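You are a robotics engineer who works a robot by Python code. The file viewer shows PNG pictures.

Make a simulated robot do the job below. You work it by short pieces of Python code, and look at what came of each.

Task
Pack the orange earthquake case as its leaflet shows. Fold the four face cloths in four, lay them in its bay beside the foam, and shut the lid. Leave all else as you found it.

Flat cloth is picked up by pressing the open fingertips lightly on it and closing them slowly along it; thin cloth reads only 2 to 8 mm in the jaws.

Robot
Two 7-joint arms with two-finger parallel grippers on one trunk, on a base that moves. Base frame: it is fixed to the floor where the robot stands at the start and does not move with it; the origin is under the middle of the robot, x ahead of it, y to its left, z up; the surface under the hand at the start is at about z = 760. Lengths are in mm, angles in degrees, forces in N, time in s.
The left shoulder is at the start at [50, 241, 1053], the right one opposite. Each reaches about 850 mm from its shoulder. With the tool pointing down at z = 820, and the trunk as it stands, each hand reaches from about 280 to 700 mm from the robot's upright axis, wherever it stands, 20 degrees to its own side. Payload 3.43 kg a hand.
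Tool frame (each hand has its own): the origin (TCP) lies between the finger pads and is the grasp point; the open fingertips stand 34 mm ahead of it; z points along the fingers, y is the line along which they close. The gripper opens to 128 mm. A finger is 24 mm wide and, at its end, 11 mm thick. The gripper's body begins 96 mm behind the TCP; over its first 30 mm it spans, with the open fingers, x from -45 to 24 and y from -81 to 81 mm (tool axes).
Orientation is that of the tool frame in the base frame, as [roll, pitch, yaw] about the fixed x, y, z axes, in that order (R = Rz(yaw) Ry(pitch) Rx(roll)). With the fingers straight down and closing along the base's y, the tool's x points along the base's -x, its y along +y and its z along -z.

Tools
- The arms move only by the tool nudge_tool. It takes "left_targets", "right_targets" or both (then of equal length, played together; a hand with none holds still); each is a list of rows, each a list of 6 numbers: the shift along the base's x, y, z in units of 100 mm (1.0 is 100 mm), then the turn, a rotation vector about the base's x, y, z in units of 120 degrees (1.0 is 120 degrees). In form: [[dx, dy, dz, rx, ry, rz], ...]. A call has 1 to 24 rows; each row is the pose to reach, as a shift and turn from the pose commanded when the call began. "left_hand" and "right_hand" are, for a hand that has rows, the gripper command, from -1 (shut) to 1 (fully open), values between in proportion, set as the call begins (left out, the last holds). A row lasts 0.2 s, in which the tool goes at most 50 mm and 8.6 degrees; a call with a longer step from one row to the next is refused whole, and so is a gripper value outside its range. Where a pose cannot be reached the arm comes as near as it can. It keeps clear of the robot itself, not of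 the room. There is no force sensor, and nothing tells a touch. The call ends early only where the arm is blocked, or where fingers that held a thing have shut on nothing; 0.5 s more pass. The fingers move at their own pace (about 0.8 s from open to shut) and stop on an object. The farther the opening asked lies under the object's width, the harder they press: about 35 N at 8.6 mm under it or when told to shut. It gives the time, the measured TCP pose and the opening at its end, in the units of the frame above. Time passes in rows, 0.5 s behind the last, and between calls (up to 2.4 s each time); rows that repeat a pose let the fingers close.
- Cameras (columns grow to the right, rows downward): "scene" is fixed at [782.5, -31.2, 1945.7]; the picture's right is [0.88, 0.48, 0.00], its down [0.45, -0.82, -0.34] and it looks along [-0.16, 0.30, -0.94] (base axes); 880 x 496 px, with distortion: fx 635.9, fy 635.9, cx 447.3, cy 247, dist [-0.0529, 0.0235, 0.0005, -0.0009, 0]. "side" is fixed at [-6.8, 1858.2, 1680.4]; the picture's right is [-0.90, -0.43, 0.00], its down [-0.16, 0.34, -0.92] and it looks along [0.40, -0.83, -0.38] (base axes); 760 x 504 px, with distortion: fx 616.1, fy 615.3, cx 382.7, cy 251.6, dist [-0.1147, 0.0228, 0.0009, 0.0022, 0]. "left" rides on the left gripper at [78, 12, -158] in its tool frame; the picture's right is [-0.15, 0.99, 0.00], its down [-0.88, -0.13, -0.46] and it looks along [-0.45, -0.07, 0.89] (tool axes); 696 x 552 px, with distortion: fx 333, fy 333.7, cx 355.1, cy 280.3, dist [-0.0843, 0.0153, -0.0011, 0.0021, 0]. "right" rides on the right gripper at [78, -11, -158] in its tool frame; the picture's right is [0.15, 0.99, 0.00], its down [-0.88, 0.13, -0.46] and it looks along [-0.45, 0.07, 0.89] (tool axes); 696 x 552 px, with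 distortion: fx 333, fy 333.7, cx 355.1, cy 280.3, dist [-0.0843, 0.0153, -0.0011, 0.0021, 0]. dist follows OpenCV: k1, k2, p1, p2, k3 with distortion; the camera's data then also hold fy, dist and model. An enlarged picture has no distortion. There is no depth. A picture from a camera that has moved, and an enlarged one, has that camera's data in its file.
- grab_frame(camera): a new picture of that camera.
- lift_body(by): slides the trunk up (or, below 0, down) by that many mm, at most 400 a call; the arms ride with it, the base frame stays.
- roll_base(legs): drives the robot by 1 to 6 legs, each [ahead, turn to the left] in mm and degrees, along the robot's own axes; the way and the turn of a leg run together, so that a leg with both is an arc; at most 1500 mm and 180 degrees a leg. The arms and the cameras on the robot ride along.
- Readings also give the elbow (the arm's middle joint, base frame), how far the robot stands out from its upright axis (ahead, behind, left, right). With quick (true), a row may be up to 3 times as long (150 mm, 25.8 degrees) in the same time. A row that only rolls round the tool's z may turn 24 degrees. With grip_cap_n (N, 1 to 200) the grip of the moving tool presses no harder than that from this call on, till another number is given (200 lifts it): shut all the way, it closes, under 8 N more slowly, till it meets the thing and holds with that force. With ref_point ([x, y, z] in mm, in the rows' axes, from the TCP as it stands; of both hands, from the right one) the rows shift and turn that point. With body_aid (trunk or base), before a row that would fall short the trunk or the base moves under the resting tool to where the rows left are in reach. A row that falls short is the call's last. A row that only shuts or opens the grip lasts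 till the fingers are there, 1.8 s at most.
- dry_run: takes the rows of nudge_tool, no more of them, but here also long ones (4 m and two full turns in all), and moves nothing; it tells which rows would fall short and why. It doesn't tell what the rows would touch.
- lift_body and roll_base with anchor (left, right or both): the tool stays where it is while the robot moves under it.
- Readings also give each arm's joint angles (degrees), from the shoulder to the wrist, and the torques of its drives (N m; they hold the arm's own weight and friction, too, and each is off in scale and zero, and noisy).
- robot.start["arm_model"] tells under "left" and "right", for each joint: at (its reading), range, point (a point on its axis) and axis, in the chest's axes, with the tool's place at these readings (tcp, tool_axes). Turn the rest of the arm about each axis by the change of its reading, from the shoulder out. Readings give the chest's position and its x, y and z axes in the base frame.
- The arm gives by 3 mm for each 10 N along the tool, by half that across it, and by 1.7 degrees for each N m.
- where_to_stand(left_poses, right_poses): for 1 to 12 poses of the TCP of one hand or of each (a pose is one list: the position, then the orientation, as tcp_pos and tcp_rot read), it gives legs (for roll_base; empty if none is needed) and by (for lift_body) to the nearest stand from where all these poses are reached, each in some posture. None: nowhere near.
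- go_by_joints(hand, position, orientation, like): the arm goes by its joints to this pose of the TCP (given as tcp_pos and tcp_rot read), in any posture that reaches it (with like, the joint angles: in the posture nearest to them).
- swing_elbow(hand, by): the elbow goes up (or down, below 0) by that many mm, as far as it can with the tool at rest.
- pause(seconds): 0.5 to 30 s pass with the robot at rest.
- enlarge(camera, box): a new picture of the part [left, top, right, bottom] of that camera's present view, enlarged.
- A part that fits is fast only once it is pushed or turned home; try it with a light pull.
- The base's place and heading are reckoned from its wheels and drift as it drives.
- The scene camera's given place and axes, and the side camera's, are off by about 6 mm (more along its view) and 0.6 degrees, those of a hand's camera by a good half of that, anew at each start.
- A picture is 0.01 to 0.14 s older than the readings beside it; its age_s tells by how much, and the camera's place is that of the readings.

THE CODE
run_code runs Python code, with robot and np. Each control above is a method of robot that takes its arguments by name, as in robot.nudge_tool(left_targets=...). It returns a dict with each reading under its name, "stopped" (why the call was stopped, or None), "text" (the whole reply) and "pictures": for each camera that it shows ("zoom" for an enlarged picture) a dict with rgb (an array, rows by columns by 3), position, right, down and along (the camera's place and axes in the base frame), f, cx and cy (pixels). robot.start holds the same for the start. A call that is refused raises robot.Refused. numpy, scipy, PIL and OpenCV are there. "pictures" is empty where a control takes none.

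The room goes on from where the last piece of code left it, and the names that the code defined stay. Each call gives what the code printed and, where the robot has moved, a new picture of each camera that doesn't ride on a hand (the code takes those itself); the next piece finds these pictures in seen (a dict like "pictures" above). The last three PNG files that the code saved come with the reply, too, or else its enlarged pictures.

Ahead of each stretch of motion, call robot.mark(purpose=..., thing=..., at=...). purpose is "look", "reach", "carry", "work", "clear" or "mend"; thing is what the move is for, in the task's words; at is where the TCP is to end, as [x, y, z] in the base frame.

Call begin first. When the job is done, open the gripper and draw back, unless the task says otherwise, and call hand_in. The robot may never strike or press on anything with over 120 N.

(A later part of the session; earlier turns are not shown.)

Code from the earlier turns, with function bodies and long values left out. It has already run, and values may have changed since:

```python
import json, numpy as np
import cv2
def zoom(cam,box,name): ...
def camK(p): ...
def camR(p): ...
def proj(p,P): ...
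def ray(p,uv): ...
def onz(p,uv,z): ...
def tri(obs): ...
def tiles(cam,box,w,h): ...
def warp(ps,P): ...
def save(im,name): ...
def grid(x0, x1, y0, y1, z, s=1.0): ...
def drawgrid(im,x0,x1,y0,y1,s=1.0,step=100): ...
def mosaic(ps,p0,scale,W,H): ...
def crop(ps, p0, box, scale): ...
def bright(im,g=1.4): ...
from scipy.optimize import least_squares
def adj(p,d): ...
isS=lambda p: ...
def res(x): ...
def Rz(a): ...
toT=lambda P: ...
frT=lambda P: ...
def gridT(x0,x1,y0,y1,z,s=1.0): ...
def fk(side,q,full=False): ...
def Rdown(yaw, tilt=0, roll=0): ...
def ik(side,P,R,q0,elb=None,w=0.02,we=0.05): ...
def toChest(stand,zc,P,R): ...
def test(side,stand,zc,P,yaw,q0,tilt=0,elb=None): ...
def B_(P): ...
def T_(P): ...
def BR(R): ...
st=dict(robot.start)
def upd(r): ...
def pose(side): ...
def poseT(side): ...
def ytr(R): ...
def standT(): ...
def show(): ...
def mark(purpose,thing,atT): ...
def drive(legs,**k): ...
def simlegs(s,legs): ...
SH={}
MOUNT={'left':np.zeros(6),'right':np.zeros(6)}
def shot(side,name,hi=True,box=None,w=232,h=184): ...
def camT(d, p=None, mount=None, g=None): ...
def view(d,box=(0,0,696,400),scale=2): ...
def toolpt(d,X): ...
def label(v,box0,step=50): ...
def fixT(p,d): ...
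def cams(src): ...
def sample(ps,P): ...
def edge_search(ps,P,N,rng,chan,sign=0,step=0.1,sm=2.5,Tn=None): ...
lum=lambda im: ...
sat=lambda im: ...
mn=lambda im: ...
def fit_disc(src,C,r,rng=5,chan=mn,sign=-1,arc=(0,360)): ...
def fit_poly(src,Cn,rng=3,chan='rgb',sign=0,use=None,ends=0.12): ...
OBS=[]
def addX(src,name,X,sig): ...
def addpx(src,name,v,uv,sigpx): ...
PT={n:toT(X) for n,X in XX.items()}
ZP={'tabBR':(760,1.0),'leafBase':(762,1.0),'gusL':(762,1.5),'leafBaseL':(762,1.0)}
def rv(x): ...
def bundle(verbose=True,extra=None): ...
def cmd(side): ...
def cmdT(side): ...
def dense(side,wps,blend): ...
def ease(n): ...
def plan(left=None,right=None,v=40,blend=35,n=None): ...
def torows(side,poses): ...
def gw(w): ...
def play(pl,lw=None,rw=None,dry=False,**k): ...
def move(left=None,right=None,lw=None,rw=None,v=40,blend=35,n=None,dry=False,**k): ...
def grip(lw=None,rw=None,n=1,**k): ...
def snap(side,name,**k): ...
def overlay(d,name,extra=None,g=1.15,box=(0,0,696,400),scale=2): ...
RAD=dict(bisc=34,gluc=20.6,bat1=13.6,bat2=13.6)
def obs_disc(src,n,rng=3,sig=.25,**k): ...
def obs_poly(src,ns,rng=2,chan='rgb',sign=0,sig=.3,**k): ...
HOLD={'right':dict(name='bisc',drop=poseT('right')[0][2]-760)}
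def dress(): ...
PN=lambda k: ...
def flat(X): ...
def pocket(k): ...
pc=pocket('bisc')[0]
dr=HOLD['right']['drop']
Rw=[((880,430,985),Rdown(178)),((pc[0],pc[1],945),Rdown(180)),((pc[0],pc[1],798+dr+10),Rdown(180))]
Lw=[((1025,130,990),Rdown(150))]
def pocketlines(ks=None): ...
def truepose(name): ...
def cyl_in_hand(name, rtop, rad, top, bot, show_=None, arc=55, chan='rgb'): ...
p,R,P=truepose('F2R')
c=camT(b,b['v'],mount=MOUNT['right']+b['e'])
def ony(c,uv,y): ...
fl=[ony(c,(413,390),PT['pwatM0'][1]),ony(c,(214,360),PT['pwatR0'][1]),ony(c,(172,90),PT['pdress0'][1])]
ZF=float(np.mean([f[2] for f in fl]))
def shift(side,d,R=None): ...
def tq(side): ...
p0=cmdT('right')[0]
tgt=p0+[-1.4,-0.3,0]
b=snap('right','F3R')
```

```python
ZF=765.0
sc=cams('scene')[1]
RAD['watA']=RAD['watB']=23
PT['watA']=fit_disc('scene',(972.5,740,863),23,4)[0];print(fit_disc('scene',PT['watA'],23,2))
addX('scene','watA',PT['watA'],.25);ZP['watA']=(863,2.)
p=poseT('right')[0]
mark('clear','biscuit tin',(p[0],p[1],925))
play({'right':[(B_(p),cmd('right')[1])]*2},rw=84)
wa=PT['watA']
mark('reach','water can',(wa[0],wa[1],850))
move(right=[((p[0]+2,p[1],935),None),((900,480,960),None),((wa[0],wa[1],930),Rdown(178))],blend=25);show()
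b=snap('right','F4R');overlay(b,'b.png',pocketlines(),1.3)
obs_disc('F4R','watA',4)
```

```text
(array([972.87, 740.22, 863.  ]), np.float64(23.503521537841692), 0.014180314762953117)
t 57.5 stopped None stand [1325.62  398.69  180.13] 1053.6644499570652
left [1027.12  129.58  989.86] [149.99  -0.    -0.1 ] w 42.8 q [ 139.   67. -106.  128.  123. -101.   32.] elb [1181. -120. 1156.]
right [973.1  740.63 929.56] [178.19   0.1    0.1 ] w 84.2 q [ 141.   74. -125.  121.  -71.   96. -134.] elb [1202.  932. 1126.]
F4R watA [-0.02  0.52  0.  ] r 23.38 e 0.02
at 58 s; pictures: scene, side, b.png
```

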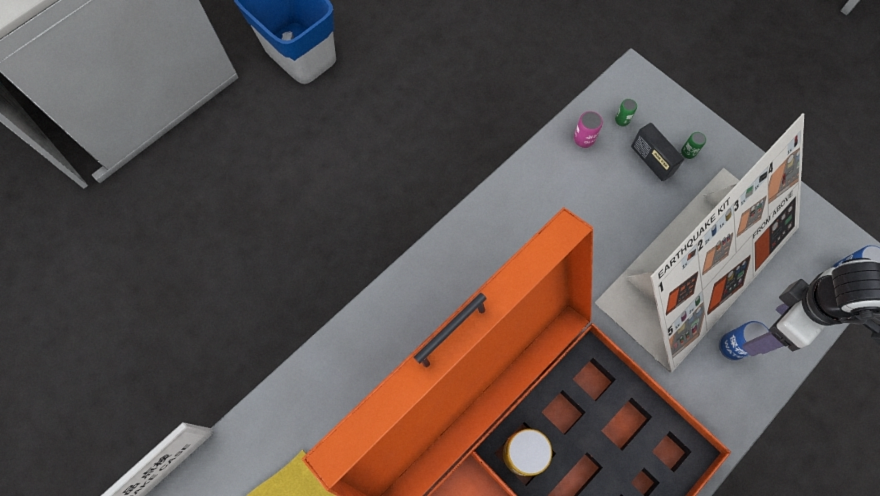

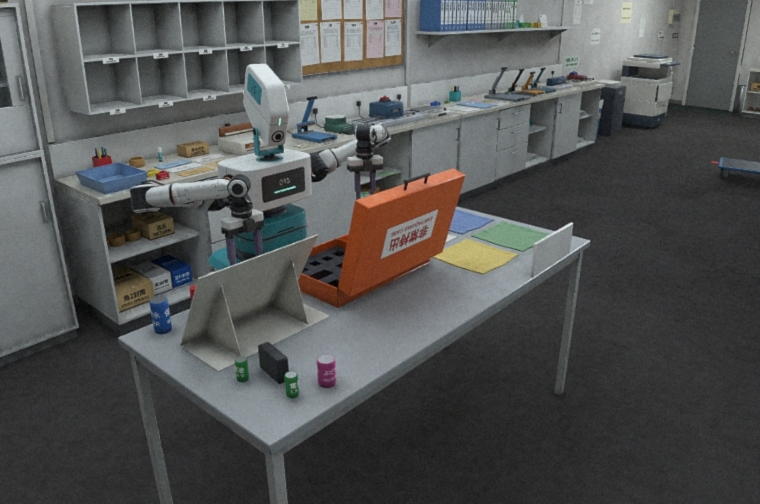

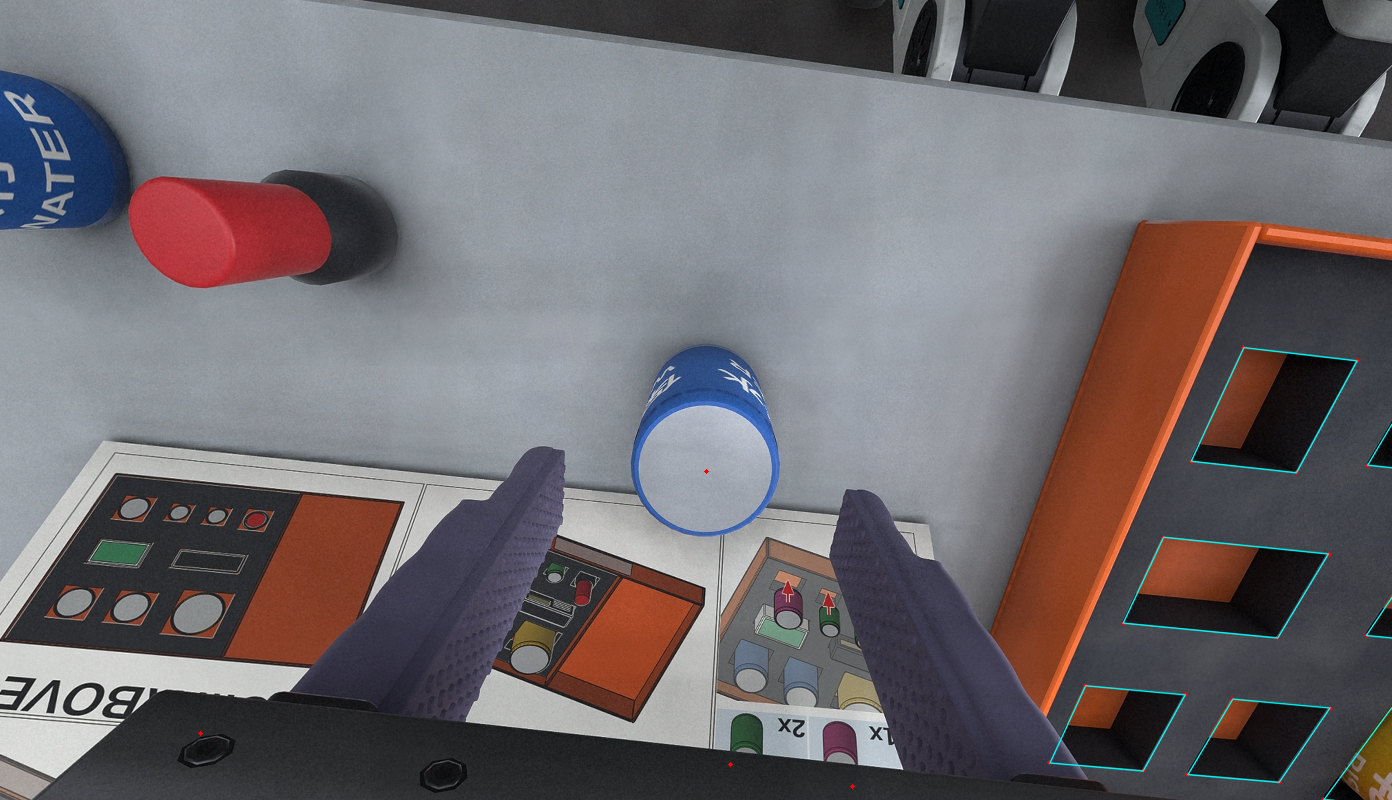

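```python
for k in['gluc','dress']: obs_poly('F4R',PN('p'+k),2,sig=.2)
bundle(False,flat);p,R,P=truepose('F4R');err=P-p;print(PT['watA'],err)
wa=PT['watA']+err*[1,1,0]
move(right=[((wa[0],wa[1],850),None)],v=30);grip(rw=0);print(st['right_grip_width'],poseT('right')[0])
dr=poseT('right')[0][2]-760;HOLD['right']=dict(name='watA',drop=dr)
assert 48<st['right_grip_width']<56
pc=pocket('watM')[0]
mark('carry','water can',(pc[0],pc[1],ZF+dr))
move(right=[((wa[0],wa[1],925),None),((935,630,965),None),((pc[0]+10,pc[1]+18,960),Rdown(180)),((pc[0]-.5,pc[1],935),None),((pc[0]-.5,pc[1],798+dr+10),None)],blend=22);show()
b=snap('right','F5R');overlay(b,'b.png',pocketlines(),1.5)
for k in['watR','radio']: obs_poly('F5R',PN('p'+k),2.5,sig=.2)
bundle(False,flat)
t_,b_=cyl_in_hand('F5R',23.4,26.5,dr-(PT['watA'][2]-760),dr-2,arc=45)
p,R,P=truepose('F5R');print(p,ytr(R),P,pocket('watM')[0],p+R@[0,0,dr])
```

```text
F4R pgluc0 [[-0.0, 0.6], [0.0, 0.6], [-0.0, 0.6], [0.0, 0.8]] [0.03, 0.01, 0.02, 0.02]
F4R pdress0 [[0.2, 0.7], [0.3, 0.8], [0.1, 1.1], [0.3, 1.0]] [0.02, 0.02, 0.04, 0.01]
[973.43 740.55 862.83] [ 0.02  0.14 -0.11]
52.4 [973.34 740.74 849.67]
t 63.2 stopped None stand [1326.16  398.77  180.13] 1053.7681449450408
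left [1027.55  129.65  989.87] [149.98  -0.    -0.1 ] w 42.8 q [ 139.   67. -106.  128.  123. -101.   32.] elb [1182. -120. 1156.]
right [823.72 411.82 896.77] [179.78   0.1    0.2 ] w 52.4 q [ 113.    8. -110.   74.  -64.   82. -120.] elb [ 988.  662. 1167.]
F5R pwatR0 [[-0.5, -0.1], [-0.4, -0.1], [-0.4, -0.1], [-0.4, -0.0]] [0.03, 0.01, 0.02, 0.01]
F5R pradio0 [[-0.3, 0.0], [-0.5, -0.0], [-0.4, 0.1], [-0.4, 0.0]] [0.01, 0.01, 0.02, 0.02]
top [ -0.28  -0.66 -13.11] r 23.80 e 0.25 bottom [ 0.68 -0.6 ] e 0.05
[824.26 411.82 896.76] [179.78   0.08   0.2 ] [824.03 411.79 896.75] [824.32 411.74 797.99] [824.14 411.5  807.1 ]
at 63 s; pictures: scene, side, b.png
```

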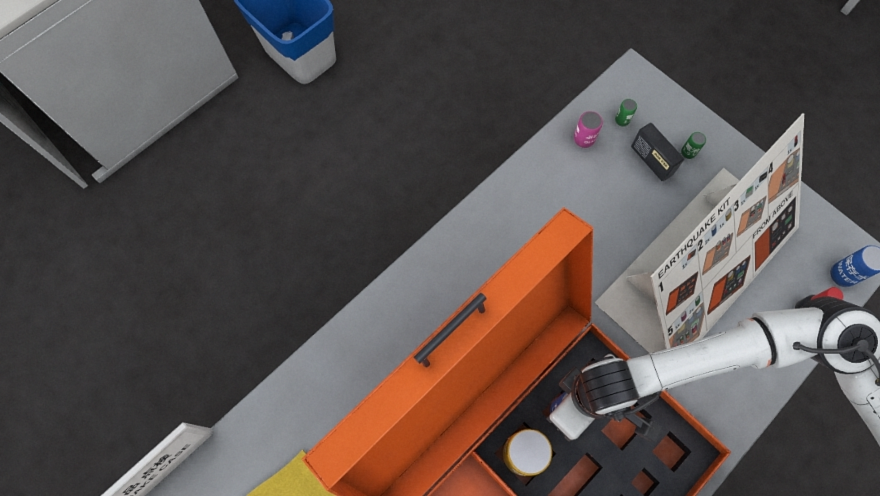

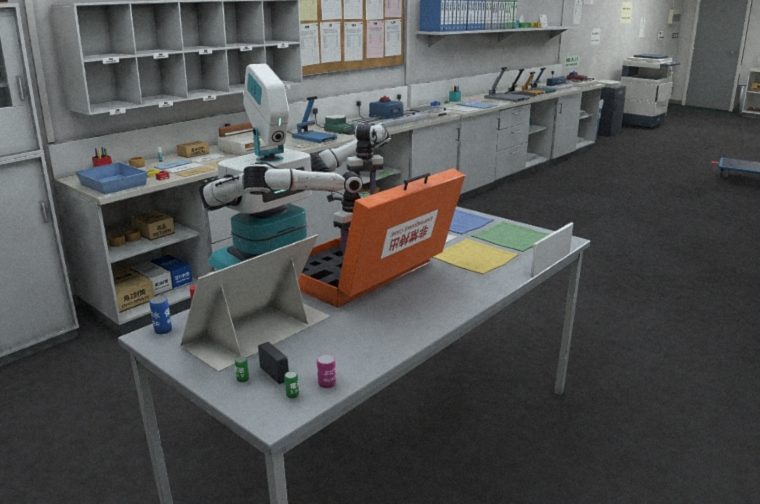

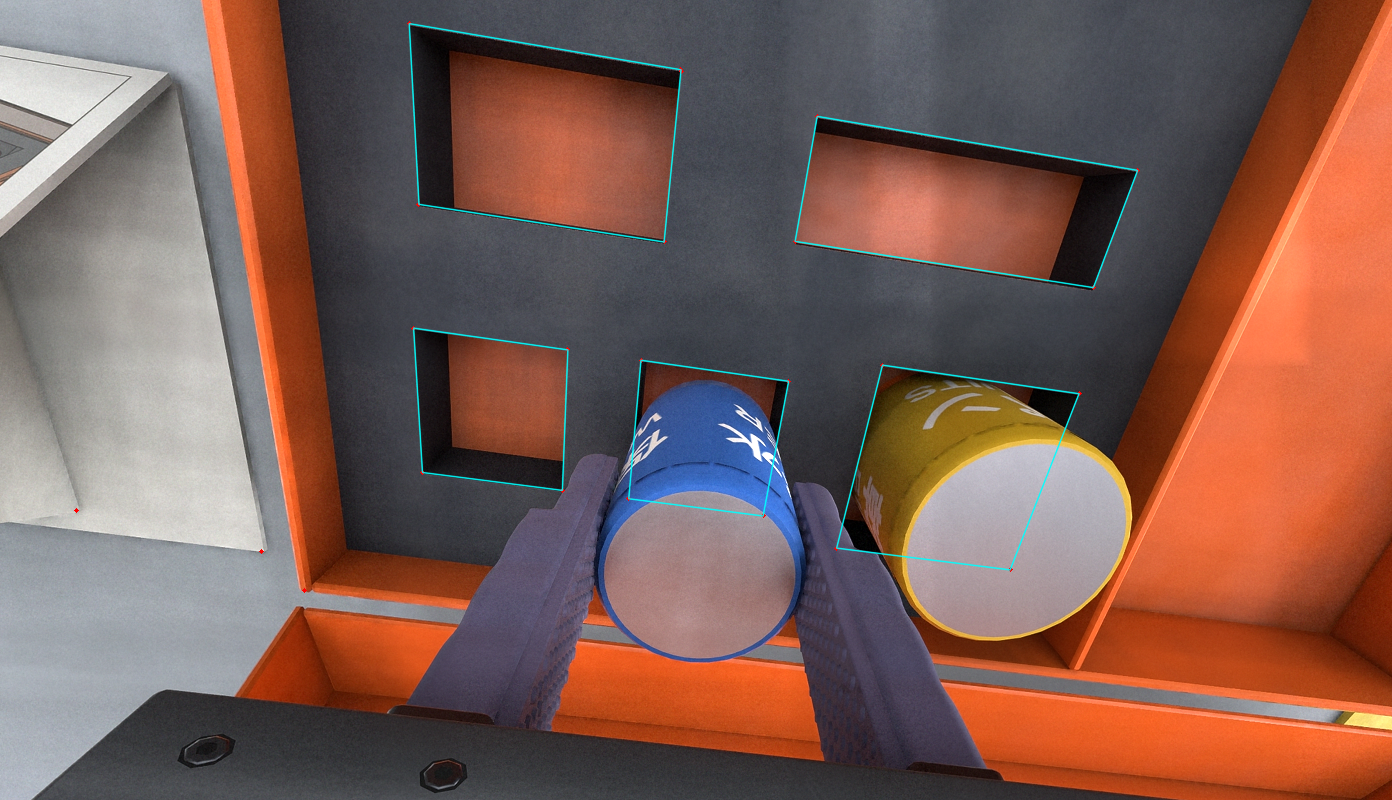

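```python
def insert(side,corr,dr,R=None):
    p0=cmdT(side)[0];t=p0+[corr[0],corr[1],0]
    move(**{side:[((t[0],t[1],p0[2]-2),R),((t[0],t[1],798+dr-8),R)]},n=3,blend=0);e=poseT(side)[0]-cmdT(side)[0];print('entry',e,tq(side))
    if np.linalg.norm(e)>1.6: print('NOT IN');return False
    move(**{side:[((t[0],t[1],ZF+dr-1.0),None)]},n=3);e=poseT(side)[0]-cmdT(side)[0];print('floor',e,'bottom at',poseT(side)[0][2]-dr,tq(side))
    return abs(poseT(side)[0][2]-dr-ZF)<1.6
def release(side,w,n=2):
    play({side:[cmd(side)]*n},**{side[0]+'w':w})
ok=insert('right',(-0.1,0.0),dr)
if ok:
    PT['watB']=fit_disc('scene',(1044,1016,863),23.4,5)[0];print(fit_disc('scene',PT['watB'],23.4,2))
    p=poseT('right')[0];wb=PT['watB']
    mark('clear','water can',(p[0],p[1],925));release('right',66)
    mark('reach','second water can',(wb[0],wb[1],850))
    Rw=[((p[0]+2,p[1],945),None),((950,620,965),Rdown(170)),((1030,900,950),Rdown(148)),((wb[0],wb[1],930),Rdown(140))]
    t=move(right=Rw,dry=True,blend=25)
    if 'every row' in t:
        move(right=Rw,blend=25);show()
        b=snap('right','F6R');overlay(b,'b.png',pocketlines(),1.3)
        obs_disc('F6R','watB',4)
```

```text
entry [-0.15 -0.03 -0.4 ] [21.9   0.28  7.96 -2.49 -0.22 -0.1   0.05]
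floor [-0.43  0.2   1.3 ] bottom at 765.3012981918421 [18.73 -0.99  6.6  -2.28 -0.23 -0.13 -0.1 ]
(array([1045.55, 1019.07,  863.  ]), np.float64(23.498117056484595), 0.022287817467463)
dry 20 every row is in reach
t 71.7 stopped None stand [1326.62  398.67  180.13] 1055.8694431368829
left [1028.13  129.54  989.87] [149.99  -0.    -0.1 ] w 42.8 q [ 140.   67. -107.  128.  123. -101.   32.] elb [1182. -120. 1159.]
right [1046.01 1019.63  930.27] [139.99  -0.3    0.  ] w 66.2 q [ 100.  101.  -78.   90.  -92.  112. -151.] elb [1314.  948. 1053.]
F6R watB [0.83 0.18 0.  ] r 23.37 e 0.01
at 72 s; pictures: scene, side, b.png
```

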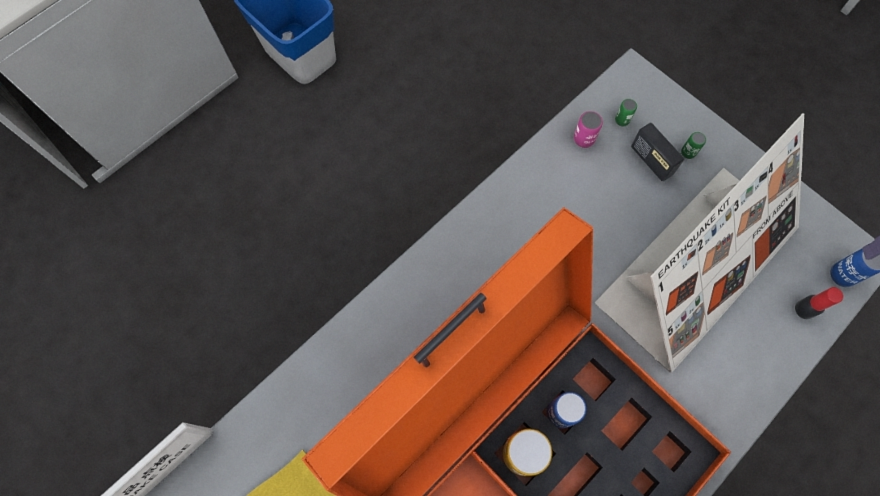

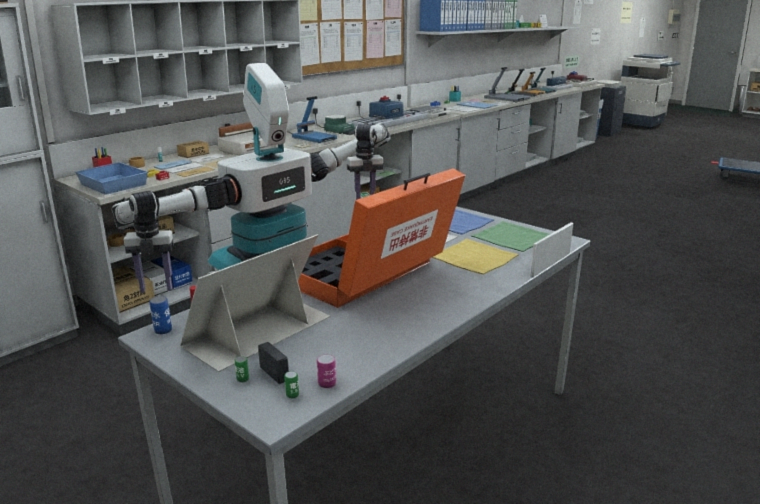

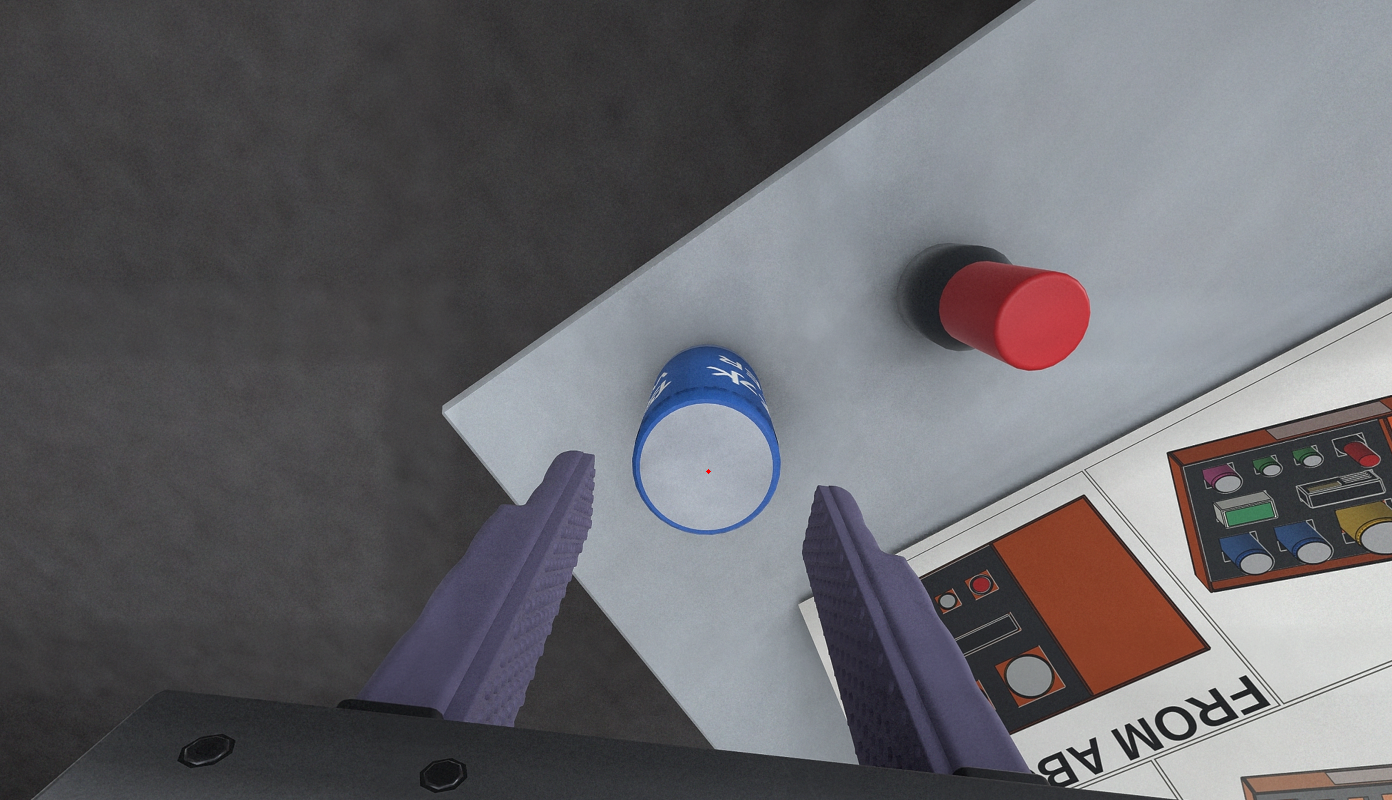

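```python
wb=PT['watB']+[.83,.18,0]
PT['torch']=tri([(camT(SH['F6R'],SH['F6R']['v']),(1043,320)),(camT(SH['F4R'],SH['F4R']['v']),(181,231)),(camT(SH['F1R'],SH['F1R']['v']),(165,320))])[0];print('torch',PT['torch'])
move(right=[((wb[0],wb[1],850),None)],v=30,rw=72);grip(rw=0);print(st['right_grip_width'],poseT('right')[0])
dr=poseT('right')[0][2]-760;HOLD['right']=dict(name='watB',drop=dr)
assert 48<st['right_grip_width']<56
pc=pocket('watR')[0]
mark('carry','second water can',(pc[0],pc[1],ZF+dr))
Rw=[((wb[0]+2,wb[1],985),Rdown(142)),((1030,880,985),Rdown(155)),((935,610,970),Rdown(175)),((pc[0]+6,pc[1]+5,955),Rdown(180)),((pc[0]-.3,pc[1],930),None),((pc[0]-.3,pc[1],798+dr+10),None)]
t=move(right=Rw,dry=True,blend=22)
if 'every row' in t:
    move(right=Rw,blend=22);show()
    b=snap('right','F7R');overlay(b,'b.png',pocketlines(),1.5)
    for k in['dress','radio']: obs_poly('F7R',PN('p'+k),2.5,sig=.2)
    OBS[:]=[o for o in OBS if o[1]!='watB']
    bundle(False,flat)
    t_,b_=cyl_in_hand('F7R',23.4,26.5,dr-102.8,dr-2,arc=45)
    p,R,P=truepose('F7R');print(p,ytr(R),P,pocket('watR')[0],p+R@[0,0,dr])
```

```text
torch [1032.21  902.51  864.79]
52.2 [1046.75 1018.91  850.17]
dry 21 right hand would fall short: row 18, 19, 20, 21 (row 18: joint 1, 2 at its end (1 is at the shoulder); short by 25.0 mm and 1.0 degrees; another posture of the arm reaches the last pose; with body_aid the robot looks for a place from which the rows are in reach)
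at 74 s; pictures: scene, side
```

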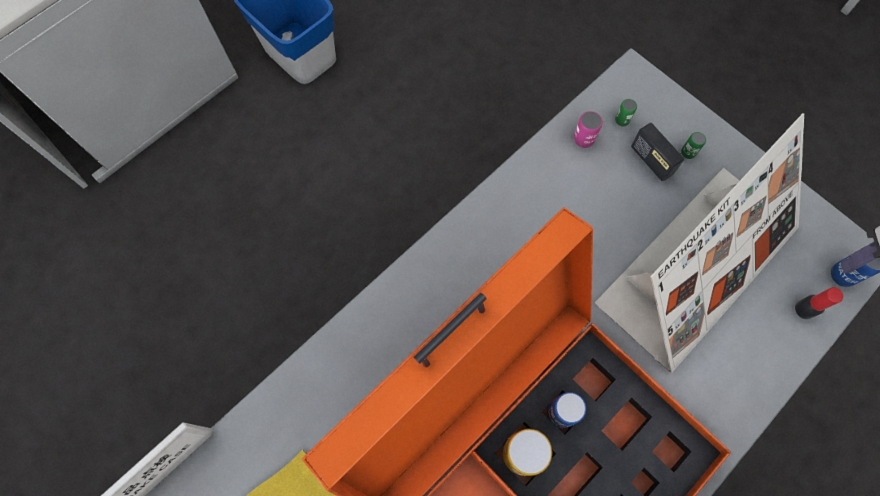

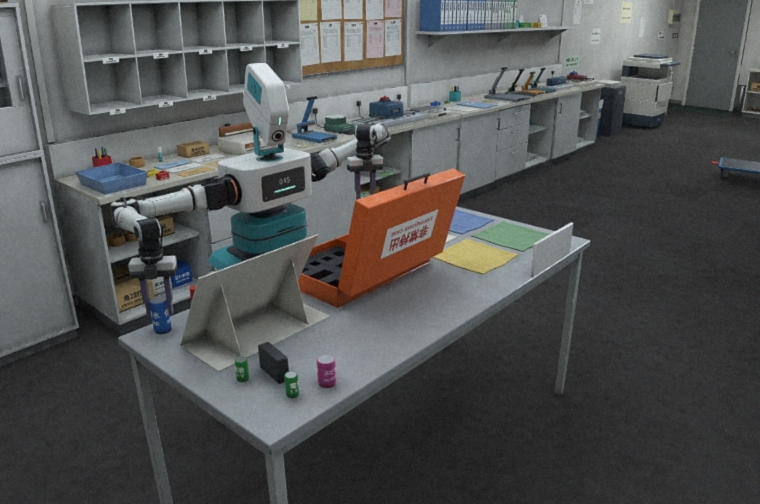

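```python
show()
tail=[((pc[0]+6,pc[1]+5,955),Rdown(180)),((pc[0]-.3,pc[1],930),None),((pc[0]-.3,pc[1],798+dr+10),None)]
cands={
'behind':[((wb[0]-8,wb[1],885),Rdown(142)),((968,985,900),Rdown(150)),((955,830,925),Rdown(165)),((925,610,965),Rdown(175))]+tail,
'front':[((wb[0]+8,wb[1],885),Rdown(142)),((1105,930,905),Rdown(150)),((1060,790,925),Rdown(165)),((935,610,965),Rdown(175))]+tail,
'over':[((wb[0],wb[1],975),Rdown(142)),((1000,880,975),Rdown(155)),((925,610,965),Rdown(175))]+tail,
}
for k,w in cands.items():
    print(k);move(right=w,dry=True,blend=22)
```

```text
t 73.9 stopped None stand [1326.62  398.67  180.13] 1055.8694431368829
left [1028.04  129.51  989.87] [149.99  -0.    -0.1 ] w 42.8 q [ 140.   67. -107.  128.  123. -101.   32.] elb [1182. -120. 1159.]
right [1046.75 1018.91  850.17] [139.99   0.1   -0.1 ] w 52.2 q [  94.  105.  -87.   94.  -91.   96. -150.] elb [1336.  945. 1053.]
behind
dry 19 every row is in reach
front
dry 20 every row is in reach
over
dry 21 right hand would fall short: row 18, 19, 20, 21 (row 18: joint 1, 2 at its end (1 is at the shoulder); short by 26.0 mm and 1.0 degrees; another posture of the arm reaches the last pose; with body_aid the robot looks for a place from which the rows are in reach)
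at 74 s; pictures: scene, side
```

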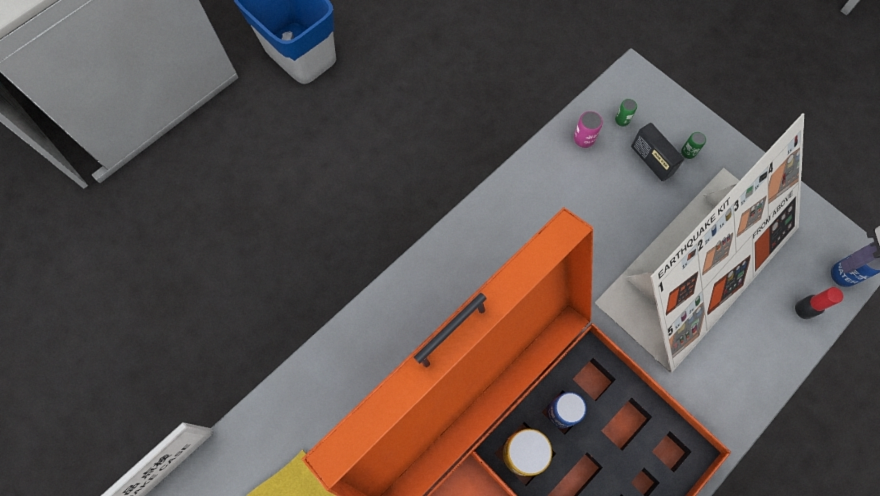

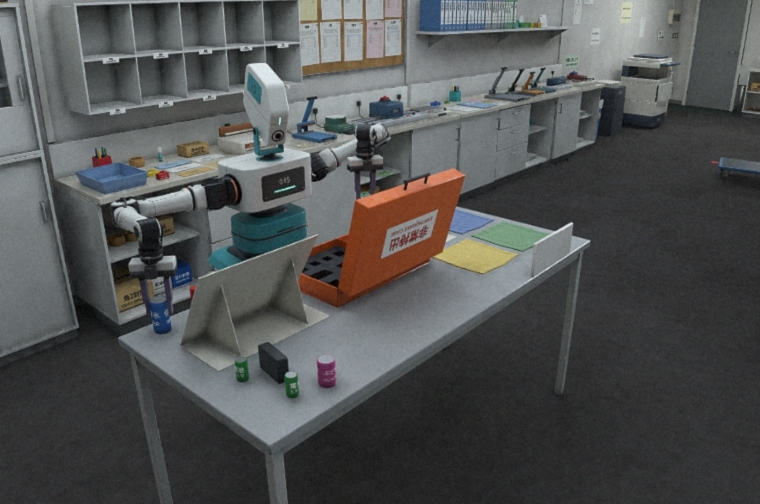

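```python
Rw=[((wb[0]-6,wb[1],885),Rdown(142)),((960,990,902),Rdown(150)),((950,830,927),Rdown(165)),((925,610,965),Rdown(175))]+tail
t=move(right=Rw,dry=True,blend=22)
if 'every row' in t:
    mark('carry','second water can',(pc[0],pc[1],ZF+dr))
    move(right=Rw,blend=22);show()
    b=snap('right','F7R');overlay(b,'b.png',pocketlines(),1.5)
    for k in['dress','radio']: obs_poly('F7R',PN('p'+k),2.5,sig=.2)
    OBS[:]=[o for o in OBS if o[1]!='watB']
    bundle(False,flat)
    t_,b_=cyl_in_hand('F7R',23.4,26.5,dr-102.8,dr-2,arc=45)
    p,R,P=truepose('F7R');print(p,ytr(R),P,pocket('watR')[0],p+R@[0,0,dr])
```

```text
dry 20 every row is in reach
t 78.4 stopped None stand [1326.52  398.64  180.13] 1053.3694431368829
left [1028.04  129.51  989.87] [149.99  -0.    -0.1 ] w 42.8 q [ 140.   67. -107.  128.  123. -101.   32.] elb [1182. -120. 1157.]
right [823.82 494.74 897.17] [179.89  -0.1    0.1 ] w 52.2 q [  98.   24.  -88.   84.  -83.   96. -119.] elb [ 987.  746. 1097.]
F7R pdress0 [[0.9, -1.6], [-0.2, -1.6], [-0.2, 0.1], [1.0, 0.1]] [0.01, 0.02, 0.01, 0.01]
F7R pradio0 [[0.0, 0.2], [-0.1, 0.1], [-0.1, 0.3], [-0.5, 0.3]] [0.01, 0.02, 0.02, 0.1]
top [ -1.21  -0.76 -12.63] r 23.82 e 0.21 bottom [-0.09 -0.5 ] e 0.04
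[822.85 494.89 898.45] [179.95  -0.08   0.05] [823.04 494.5  897.09] [823.66 494.38 797.68] [822.97 494.81 808.28]
at 78 s; pictures: scene, side, b.png
```

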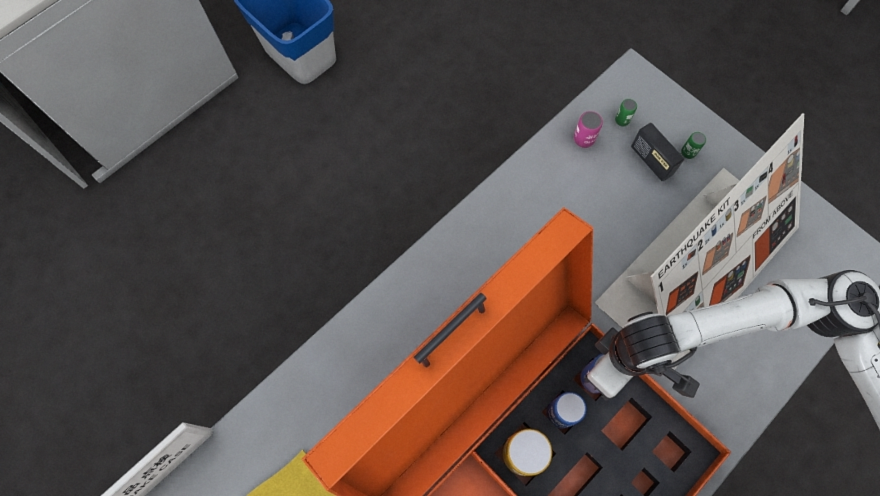

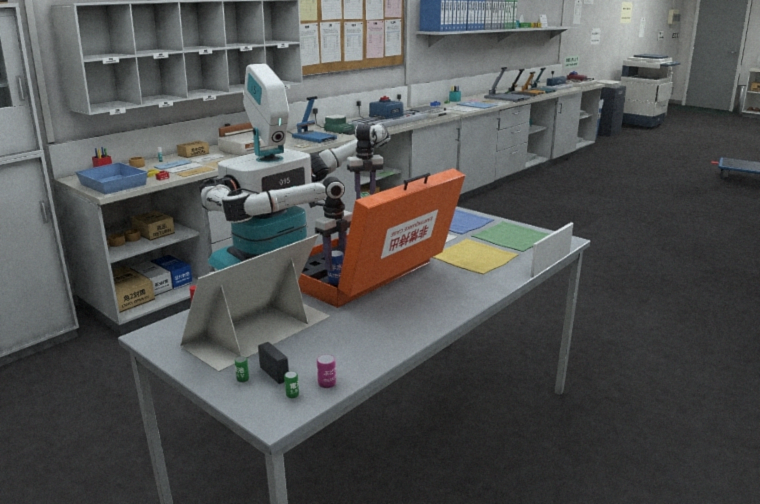

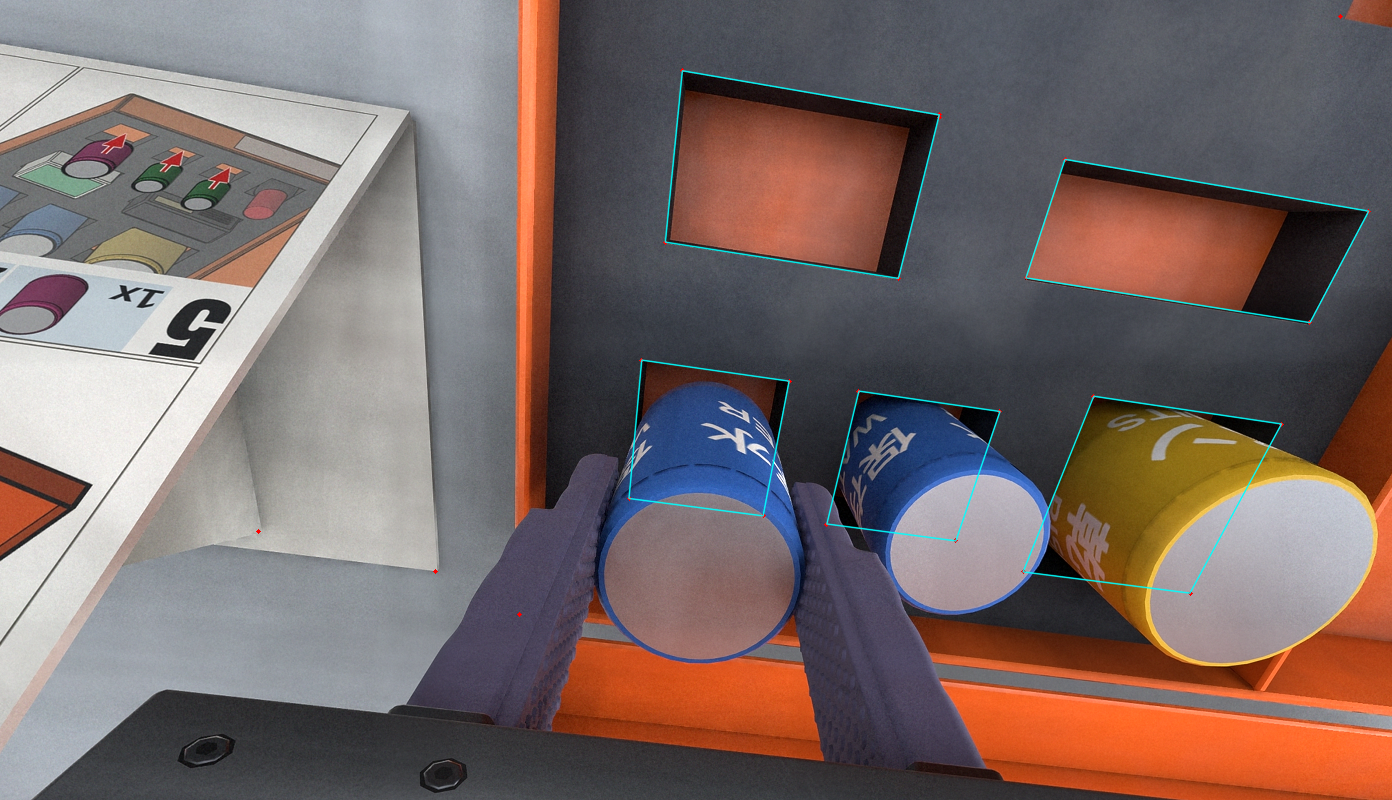

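```python
OBS[:]=[o for o in OBS if not(o[0]=='F7R' and o[1] in('pdress0','pdress1','pdress3','pradio3'))]
bundle(False,flat)
p,R,P=truepose('F7R');corr=pocket('watR')[0]-(p+R@[-0.6,-0.2,dr]);print(corr)
assert np.linalg.norm(corr[:2])<2
ok=insert('right',corr,dr)
if ok:
    p=poseT('right')[0]
    mark('clear','second water can',(1000,720,990));release('right',65)
    pc=pocket('dress')[0];dl=HOLD['left']['drop']
    move(right=[((p[0]+1,p[1],925),None)],n=3)
    Rw=[((900,560,975),None),((1000,720,990),Rdown(172))]
    Lw=[((1000,250,975),Rdown(125)),((pc[0]+3,pc[1]-12,945),Rdown(92)),((pc[0],pc[1],915),Rdown(90)),((pc[0],pc[1],798+dl+10),None)]
    t=move(Lw,Rw,dry=True,blend=22)
    if 'every row' in t:
        mark('carry','dressings box',(pc[0],pc[1],ZF+dl))
        move(Lw,Rw,blend=22);show()
        a=snap('left','F8L');overlay(a,'a.png',pocketlines(),1.3)
```

```text
[ 0.87 -0.04 -9.11]
entry [-0.15 -0.17 -0.3 ] [21.96 -1.1   9.76  0.09 -0.11 -0.13 -0.02]
floor [-0.31 -0.33  1.1 ] bottom at 765.0999815539309 [19.36 -1.53  7.48  0.05 -0.19 -0.29  0.08]
dry 12 every row is in reach
t 85.0 stopped None stand [1326.58  398.7   180.14] 1053.9694246908139
left [917.57 477.04 884.27] [90.09  0.2   0.1 ] w 42.8 q [ 112.   -2. -103.   83.  113.  -80.  -10.] elb [ 988.  187. 1164.]
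right [1000.57  719.94  989.67] [171.79   0.1   -0.  ] w 65.2 q [ 114.   73.  -81.  121.  -66.  113. -118.] elb [1176.  931. 1102.]
at 85 s; pictures: scene, side, a.png
```

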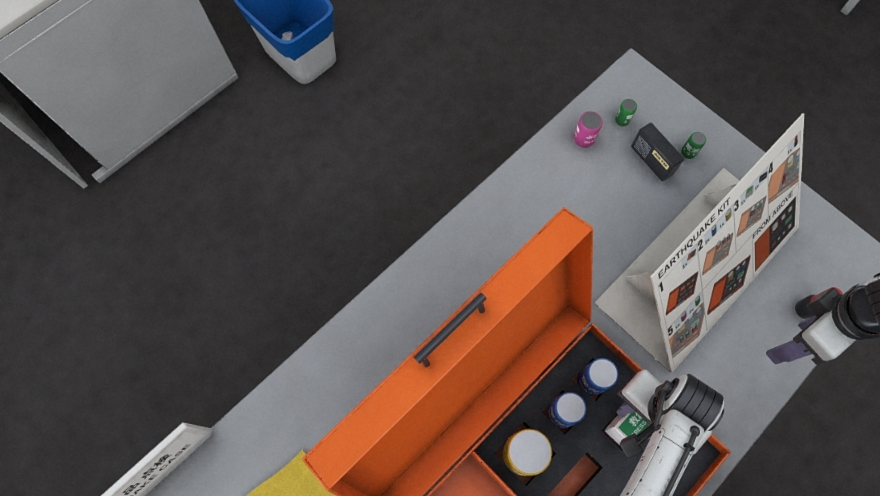

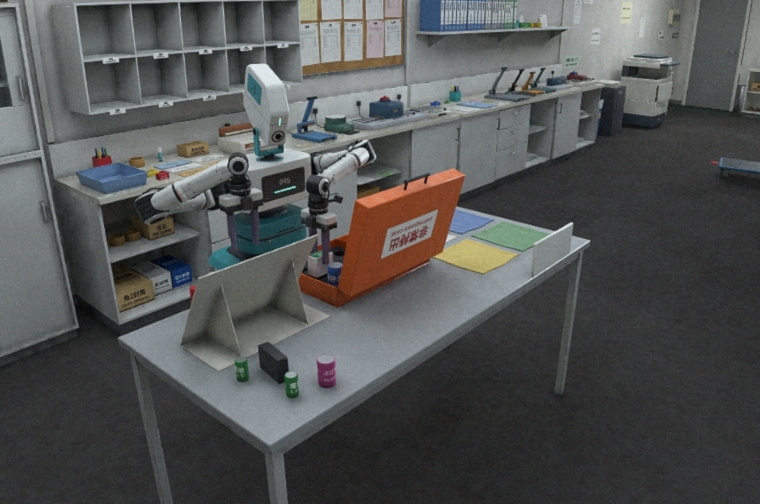

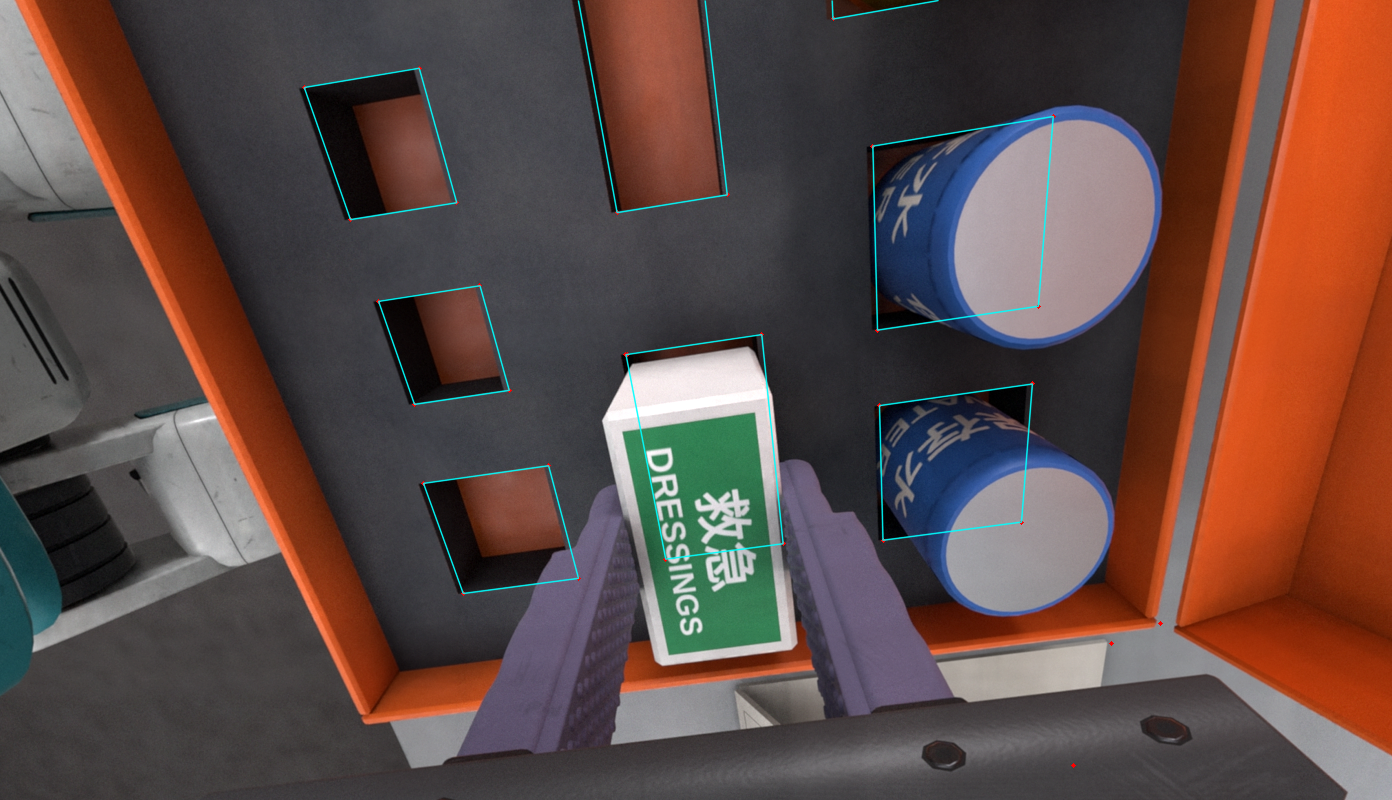

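```python
# shift the search to where the rims show, then fit
def obs_poly_off(src,ns,off,rng=1.2,sig=.2):
    C0=np.array([PT[n] for n in ns]);Cn,e=fit_poly(src,C0+off,rng,'rgb',0);print(src,ns[0],(Cn-C0)[:,:2].round(1).tolist(),e.round(2).tolist())
    for n,X in zip(ns,Cn): addX(src,n,X,sig)
for k in['batL','batR','gluc']: obs_poly_off('F8L',PN('p'+k),[1.7,0,0])
bundle(True,flat)
def tool_poly(name,Ct,rng=2.5,chan='rgb',sign=0):
    d=SH[name];P,R=truepose(name)[2],Rz(d['G']['th']).T@d['pose'][1]
    Cn,e=fit_poly(name,P+np.array(Ct)@R.T,rng,chan,sign);return (Cn-P)@R,e
zt=dl-69.4
Ct,e=tool_poly('F8L',[[34.7,17,zt],[34.7,-17,zt],[-34.7,-17,zt],[-34.7,17,zt]],2.5,lambda im:im[...,0],1);print(Ct,e,Ct.mean(0))
p,R,P=truepose('F8L');print(p,ytr(R),P,pocket('dress'))
def truecam(name,v):
    d=SH[name];return camT(d,v,mount=MOUNT[d['side']]+d.get('e',0))
v=crop(a['tiles'],a['raw'],(290,155,410,215),10);c=truecam('F8L',v);im=bright(v['rgb'],1.2).copy()
def draw(im,c,L,col=(0,255,255)): cv2.polylines(im,[np.round(proj(c,L)*8).astype(np.int32)],False,col,1,cv2.LINE_AA,3)
for L in pocketlines(['dress']): draw(im,c,L)
draw(im,c,p+np.array([[0,23,dl],[40,23,dl],[40,-23,dl],[0,-23,dl]])@R.T,(255,0,0))
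save(im,'a.png')
```

```text
F8L pbatL0 [[1.6, -0.1], [1.9, -0.1], [1.6, 0.0], [1.7, -0.1]] [0.01, 0.01, 0.01, 0.02]
F8L pbatR0 [[1.9, -0.2], [2.0, -0.2], [1.8, -0.1], [1.7, -0.4]] [0.02, 0.01, 0.01, 0.01]
F8L pgluc0 [[2.0, -0.4], [2.2, 0.0], [2.0, -0.0], [1.8, -0.3]] [0.05, 0.02, 0.03, 0.03]
cost 34.9 n 780 FP [11.73 33.97  0.5 ]
scene [-1.97 -0.37 11.23  0.31  0.16  0.68]
side [ 1.98  0.37  0.18  0.05 -0.04 -0.16]
left [ 2.43 -1.15 -1.71 -0.58  0.16 -0.18] +- [0.45 0.37 0.78 0.08 0.09 0.06]
right [ 1.58  2.41  2.27 -0.01 -0.19  0.34] +- [0.41 0.26 0.76 0.05 0.07 0.06]
B1 [-16.08   2.69 -10.42  -0.08  -0.     0.  ]
F1 [-16.9  -10.46   3.46   0.06   0.01  -0.01]
fingers [0.41 0.24 0.14 0.18 0.38 0.12 0.07 0.14]
scene med 0.08 {'tabBR': 2.1}
side med 0.42 {'tabBR': 1.5, 'leafBase': 1.7, 'leafTL': 1.2, 'lidRB': 1.1, 'lidRF': 1.5, 'lidLF': 1.6, 'hdlL': 1.5, 'rad3': 1.3}
B1L med 0.14 {'tabBR': 1.6}
B1R med 0.06 {'tabBR': 1.0}
B2L med 0.07 {}
B2R med 0.17 {}
B3L med 0.09 {}
F1L med 0.14 {}
F1R med 0.08 {}
F2R med 0.06 {}
F4R med 0.08 {}
F5R med 0.01 {}
F7R med 0.05 {}
F8L med 0.08 {}
[[ 35.82  16.08   6.79]
 [ 35.78 -18.09   6.78]
 [-34.12 -18.08   6.79]
 [-34.08  16.17   6.79]] [0.   0.01 0.01 0.01] [ 0.85 -0.98  6.79]
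[916.08 477.24 884.1 ] [90.14  0.21  0.19] [917.07 476.94 884.06] (array([917.37, 476.51, 798.38]), np.float64(48.79895622029887), np.float64(82.89204951242542), np.float64(0.013229709103384835), np.float64(-0.06880828555119264))
at 85 s; pictures: a.png
```

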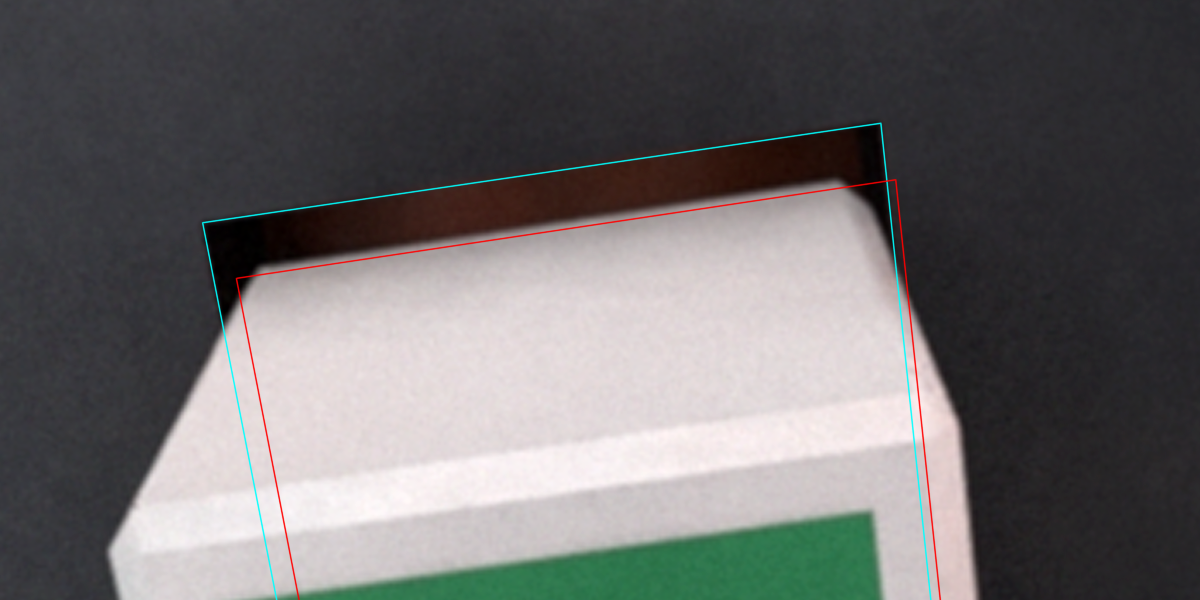

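```python
corr=pocket('dress')[0]-(p+R@[.85,-.98,dl]);print(corr)
assert np.linalg.norm(corr[:2])<2
ok=insert('left',corr,dl)
if ok:
    p=poseT('left')[0]
    mark('clear','dressings box',(1000,240,960));release('left',58)
    move(left=[((p[0],p[1],905),None),((950,400,940),Rdown(115)),((1000,240,950),Rdown(165))],blend=22);show()
    z=robot.enlarge(camera='scene',box=[470,330,740,496])['pictures']['zoom'];save(bright(z['rgb'],1.4),'a.png')
```

```text
[ 0.56 -0.16 -9.52]
entry [-0.47 -0.31 -0.24] [13.6   1.59  5.76 -2.08 -0.03  0.09 -0.01]
floor [0.21 0.21 0.96] bottom at 764.955208669133 [12.49  1.47  5.02 -1.92  0.12 -0.03 -0.06]
t 90.6 stopped None stand [1325.97  398.52  180.14] 1053.7434084742067
left [1000.57  240.11  950.14] [164.9   0.2   0.1] w 58.0 q [ 136.   43. -113.  125.  123.  -81.   58.] elb [1105.  -39. 1223.]
right [999.44 719.68 989.74] [171.8  -0.   -0.1] w 65.2 q [ 114.   73.  -81.  121.  -66.  113. -118.] elb [1175.  929. 1102.]
at 91 s; pictures: scene, side, a.png
```

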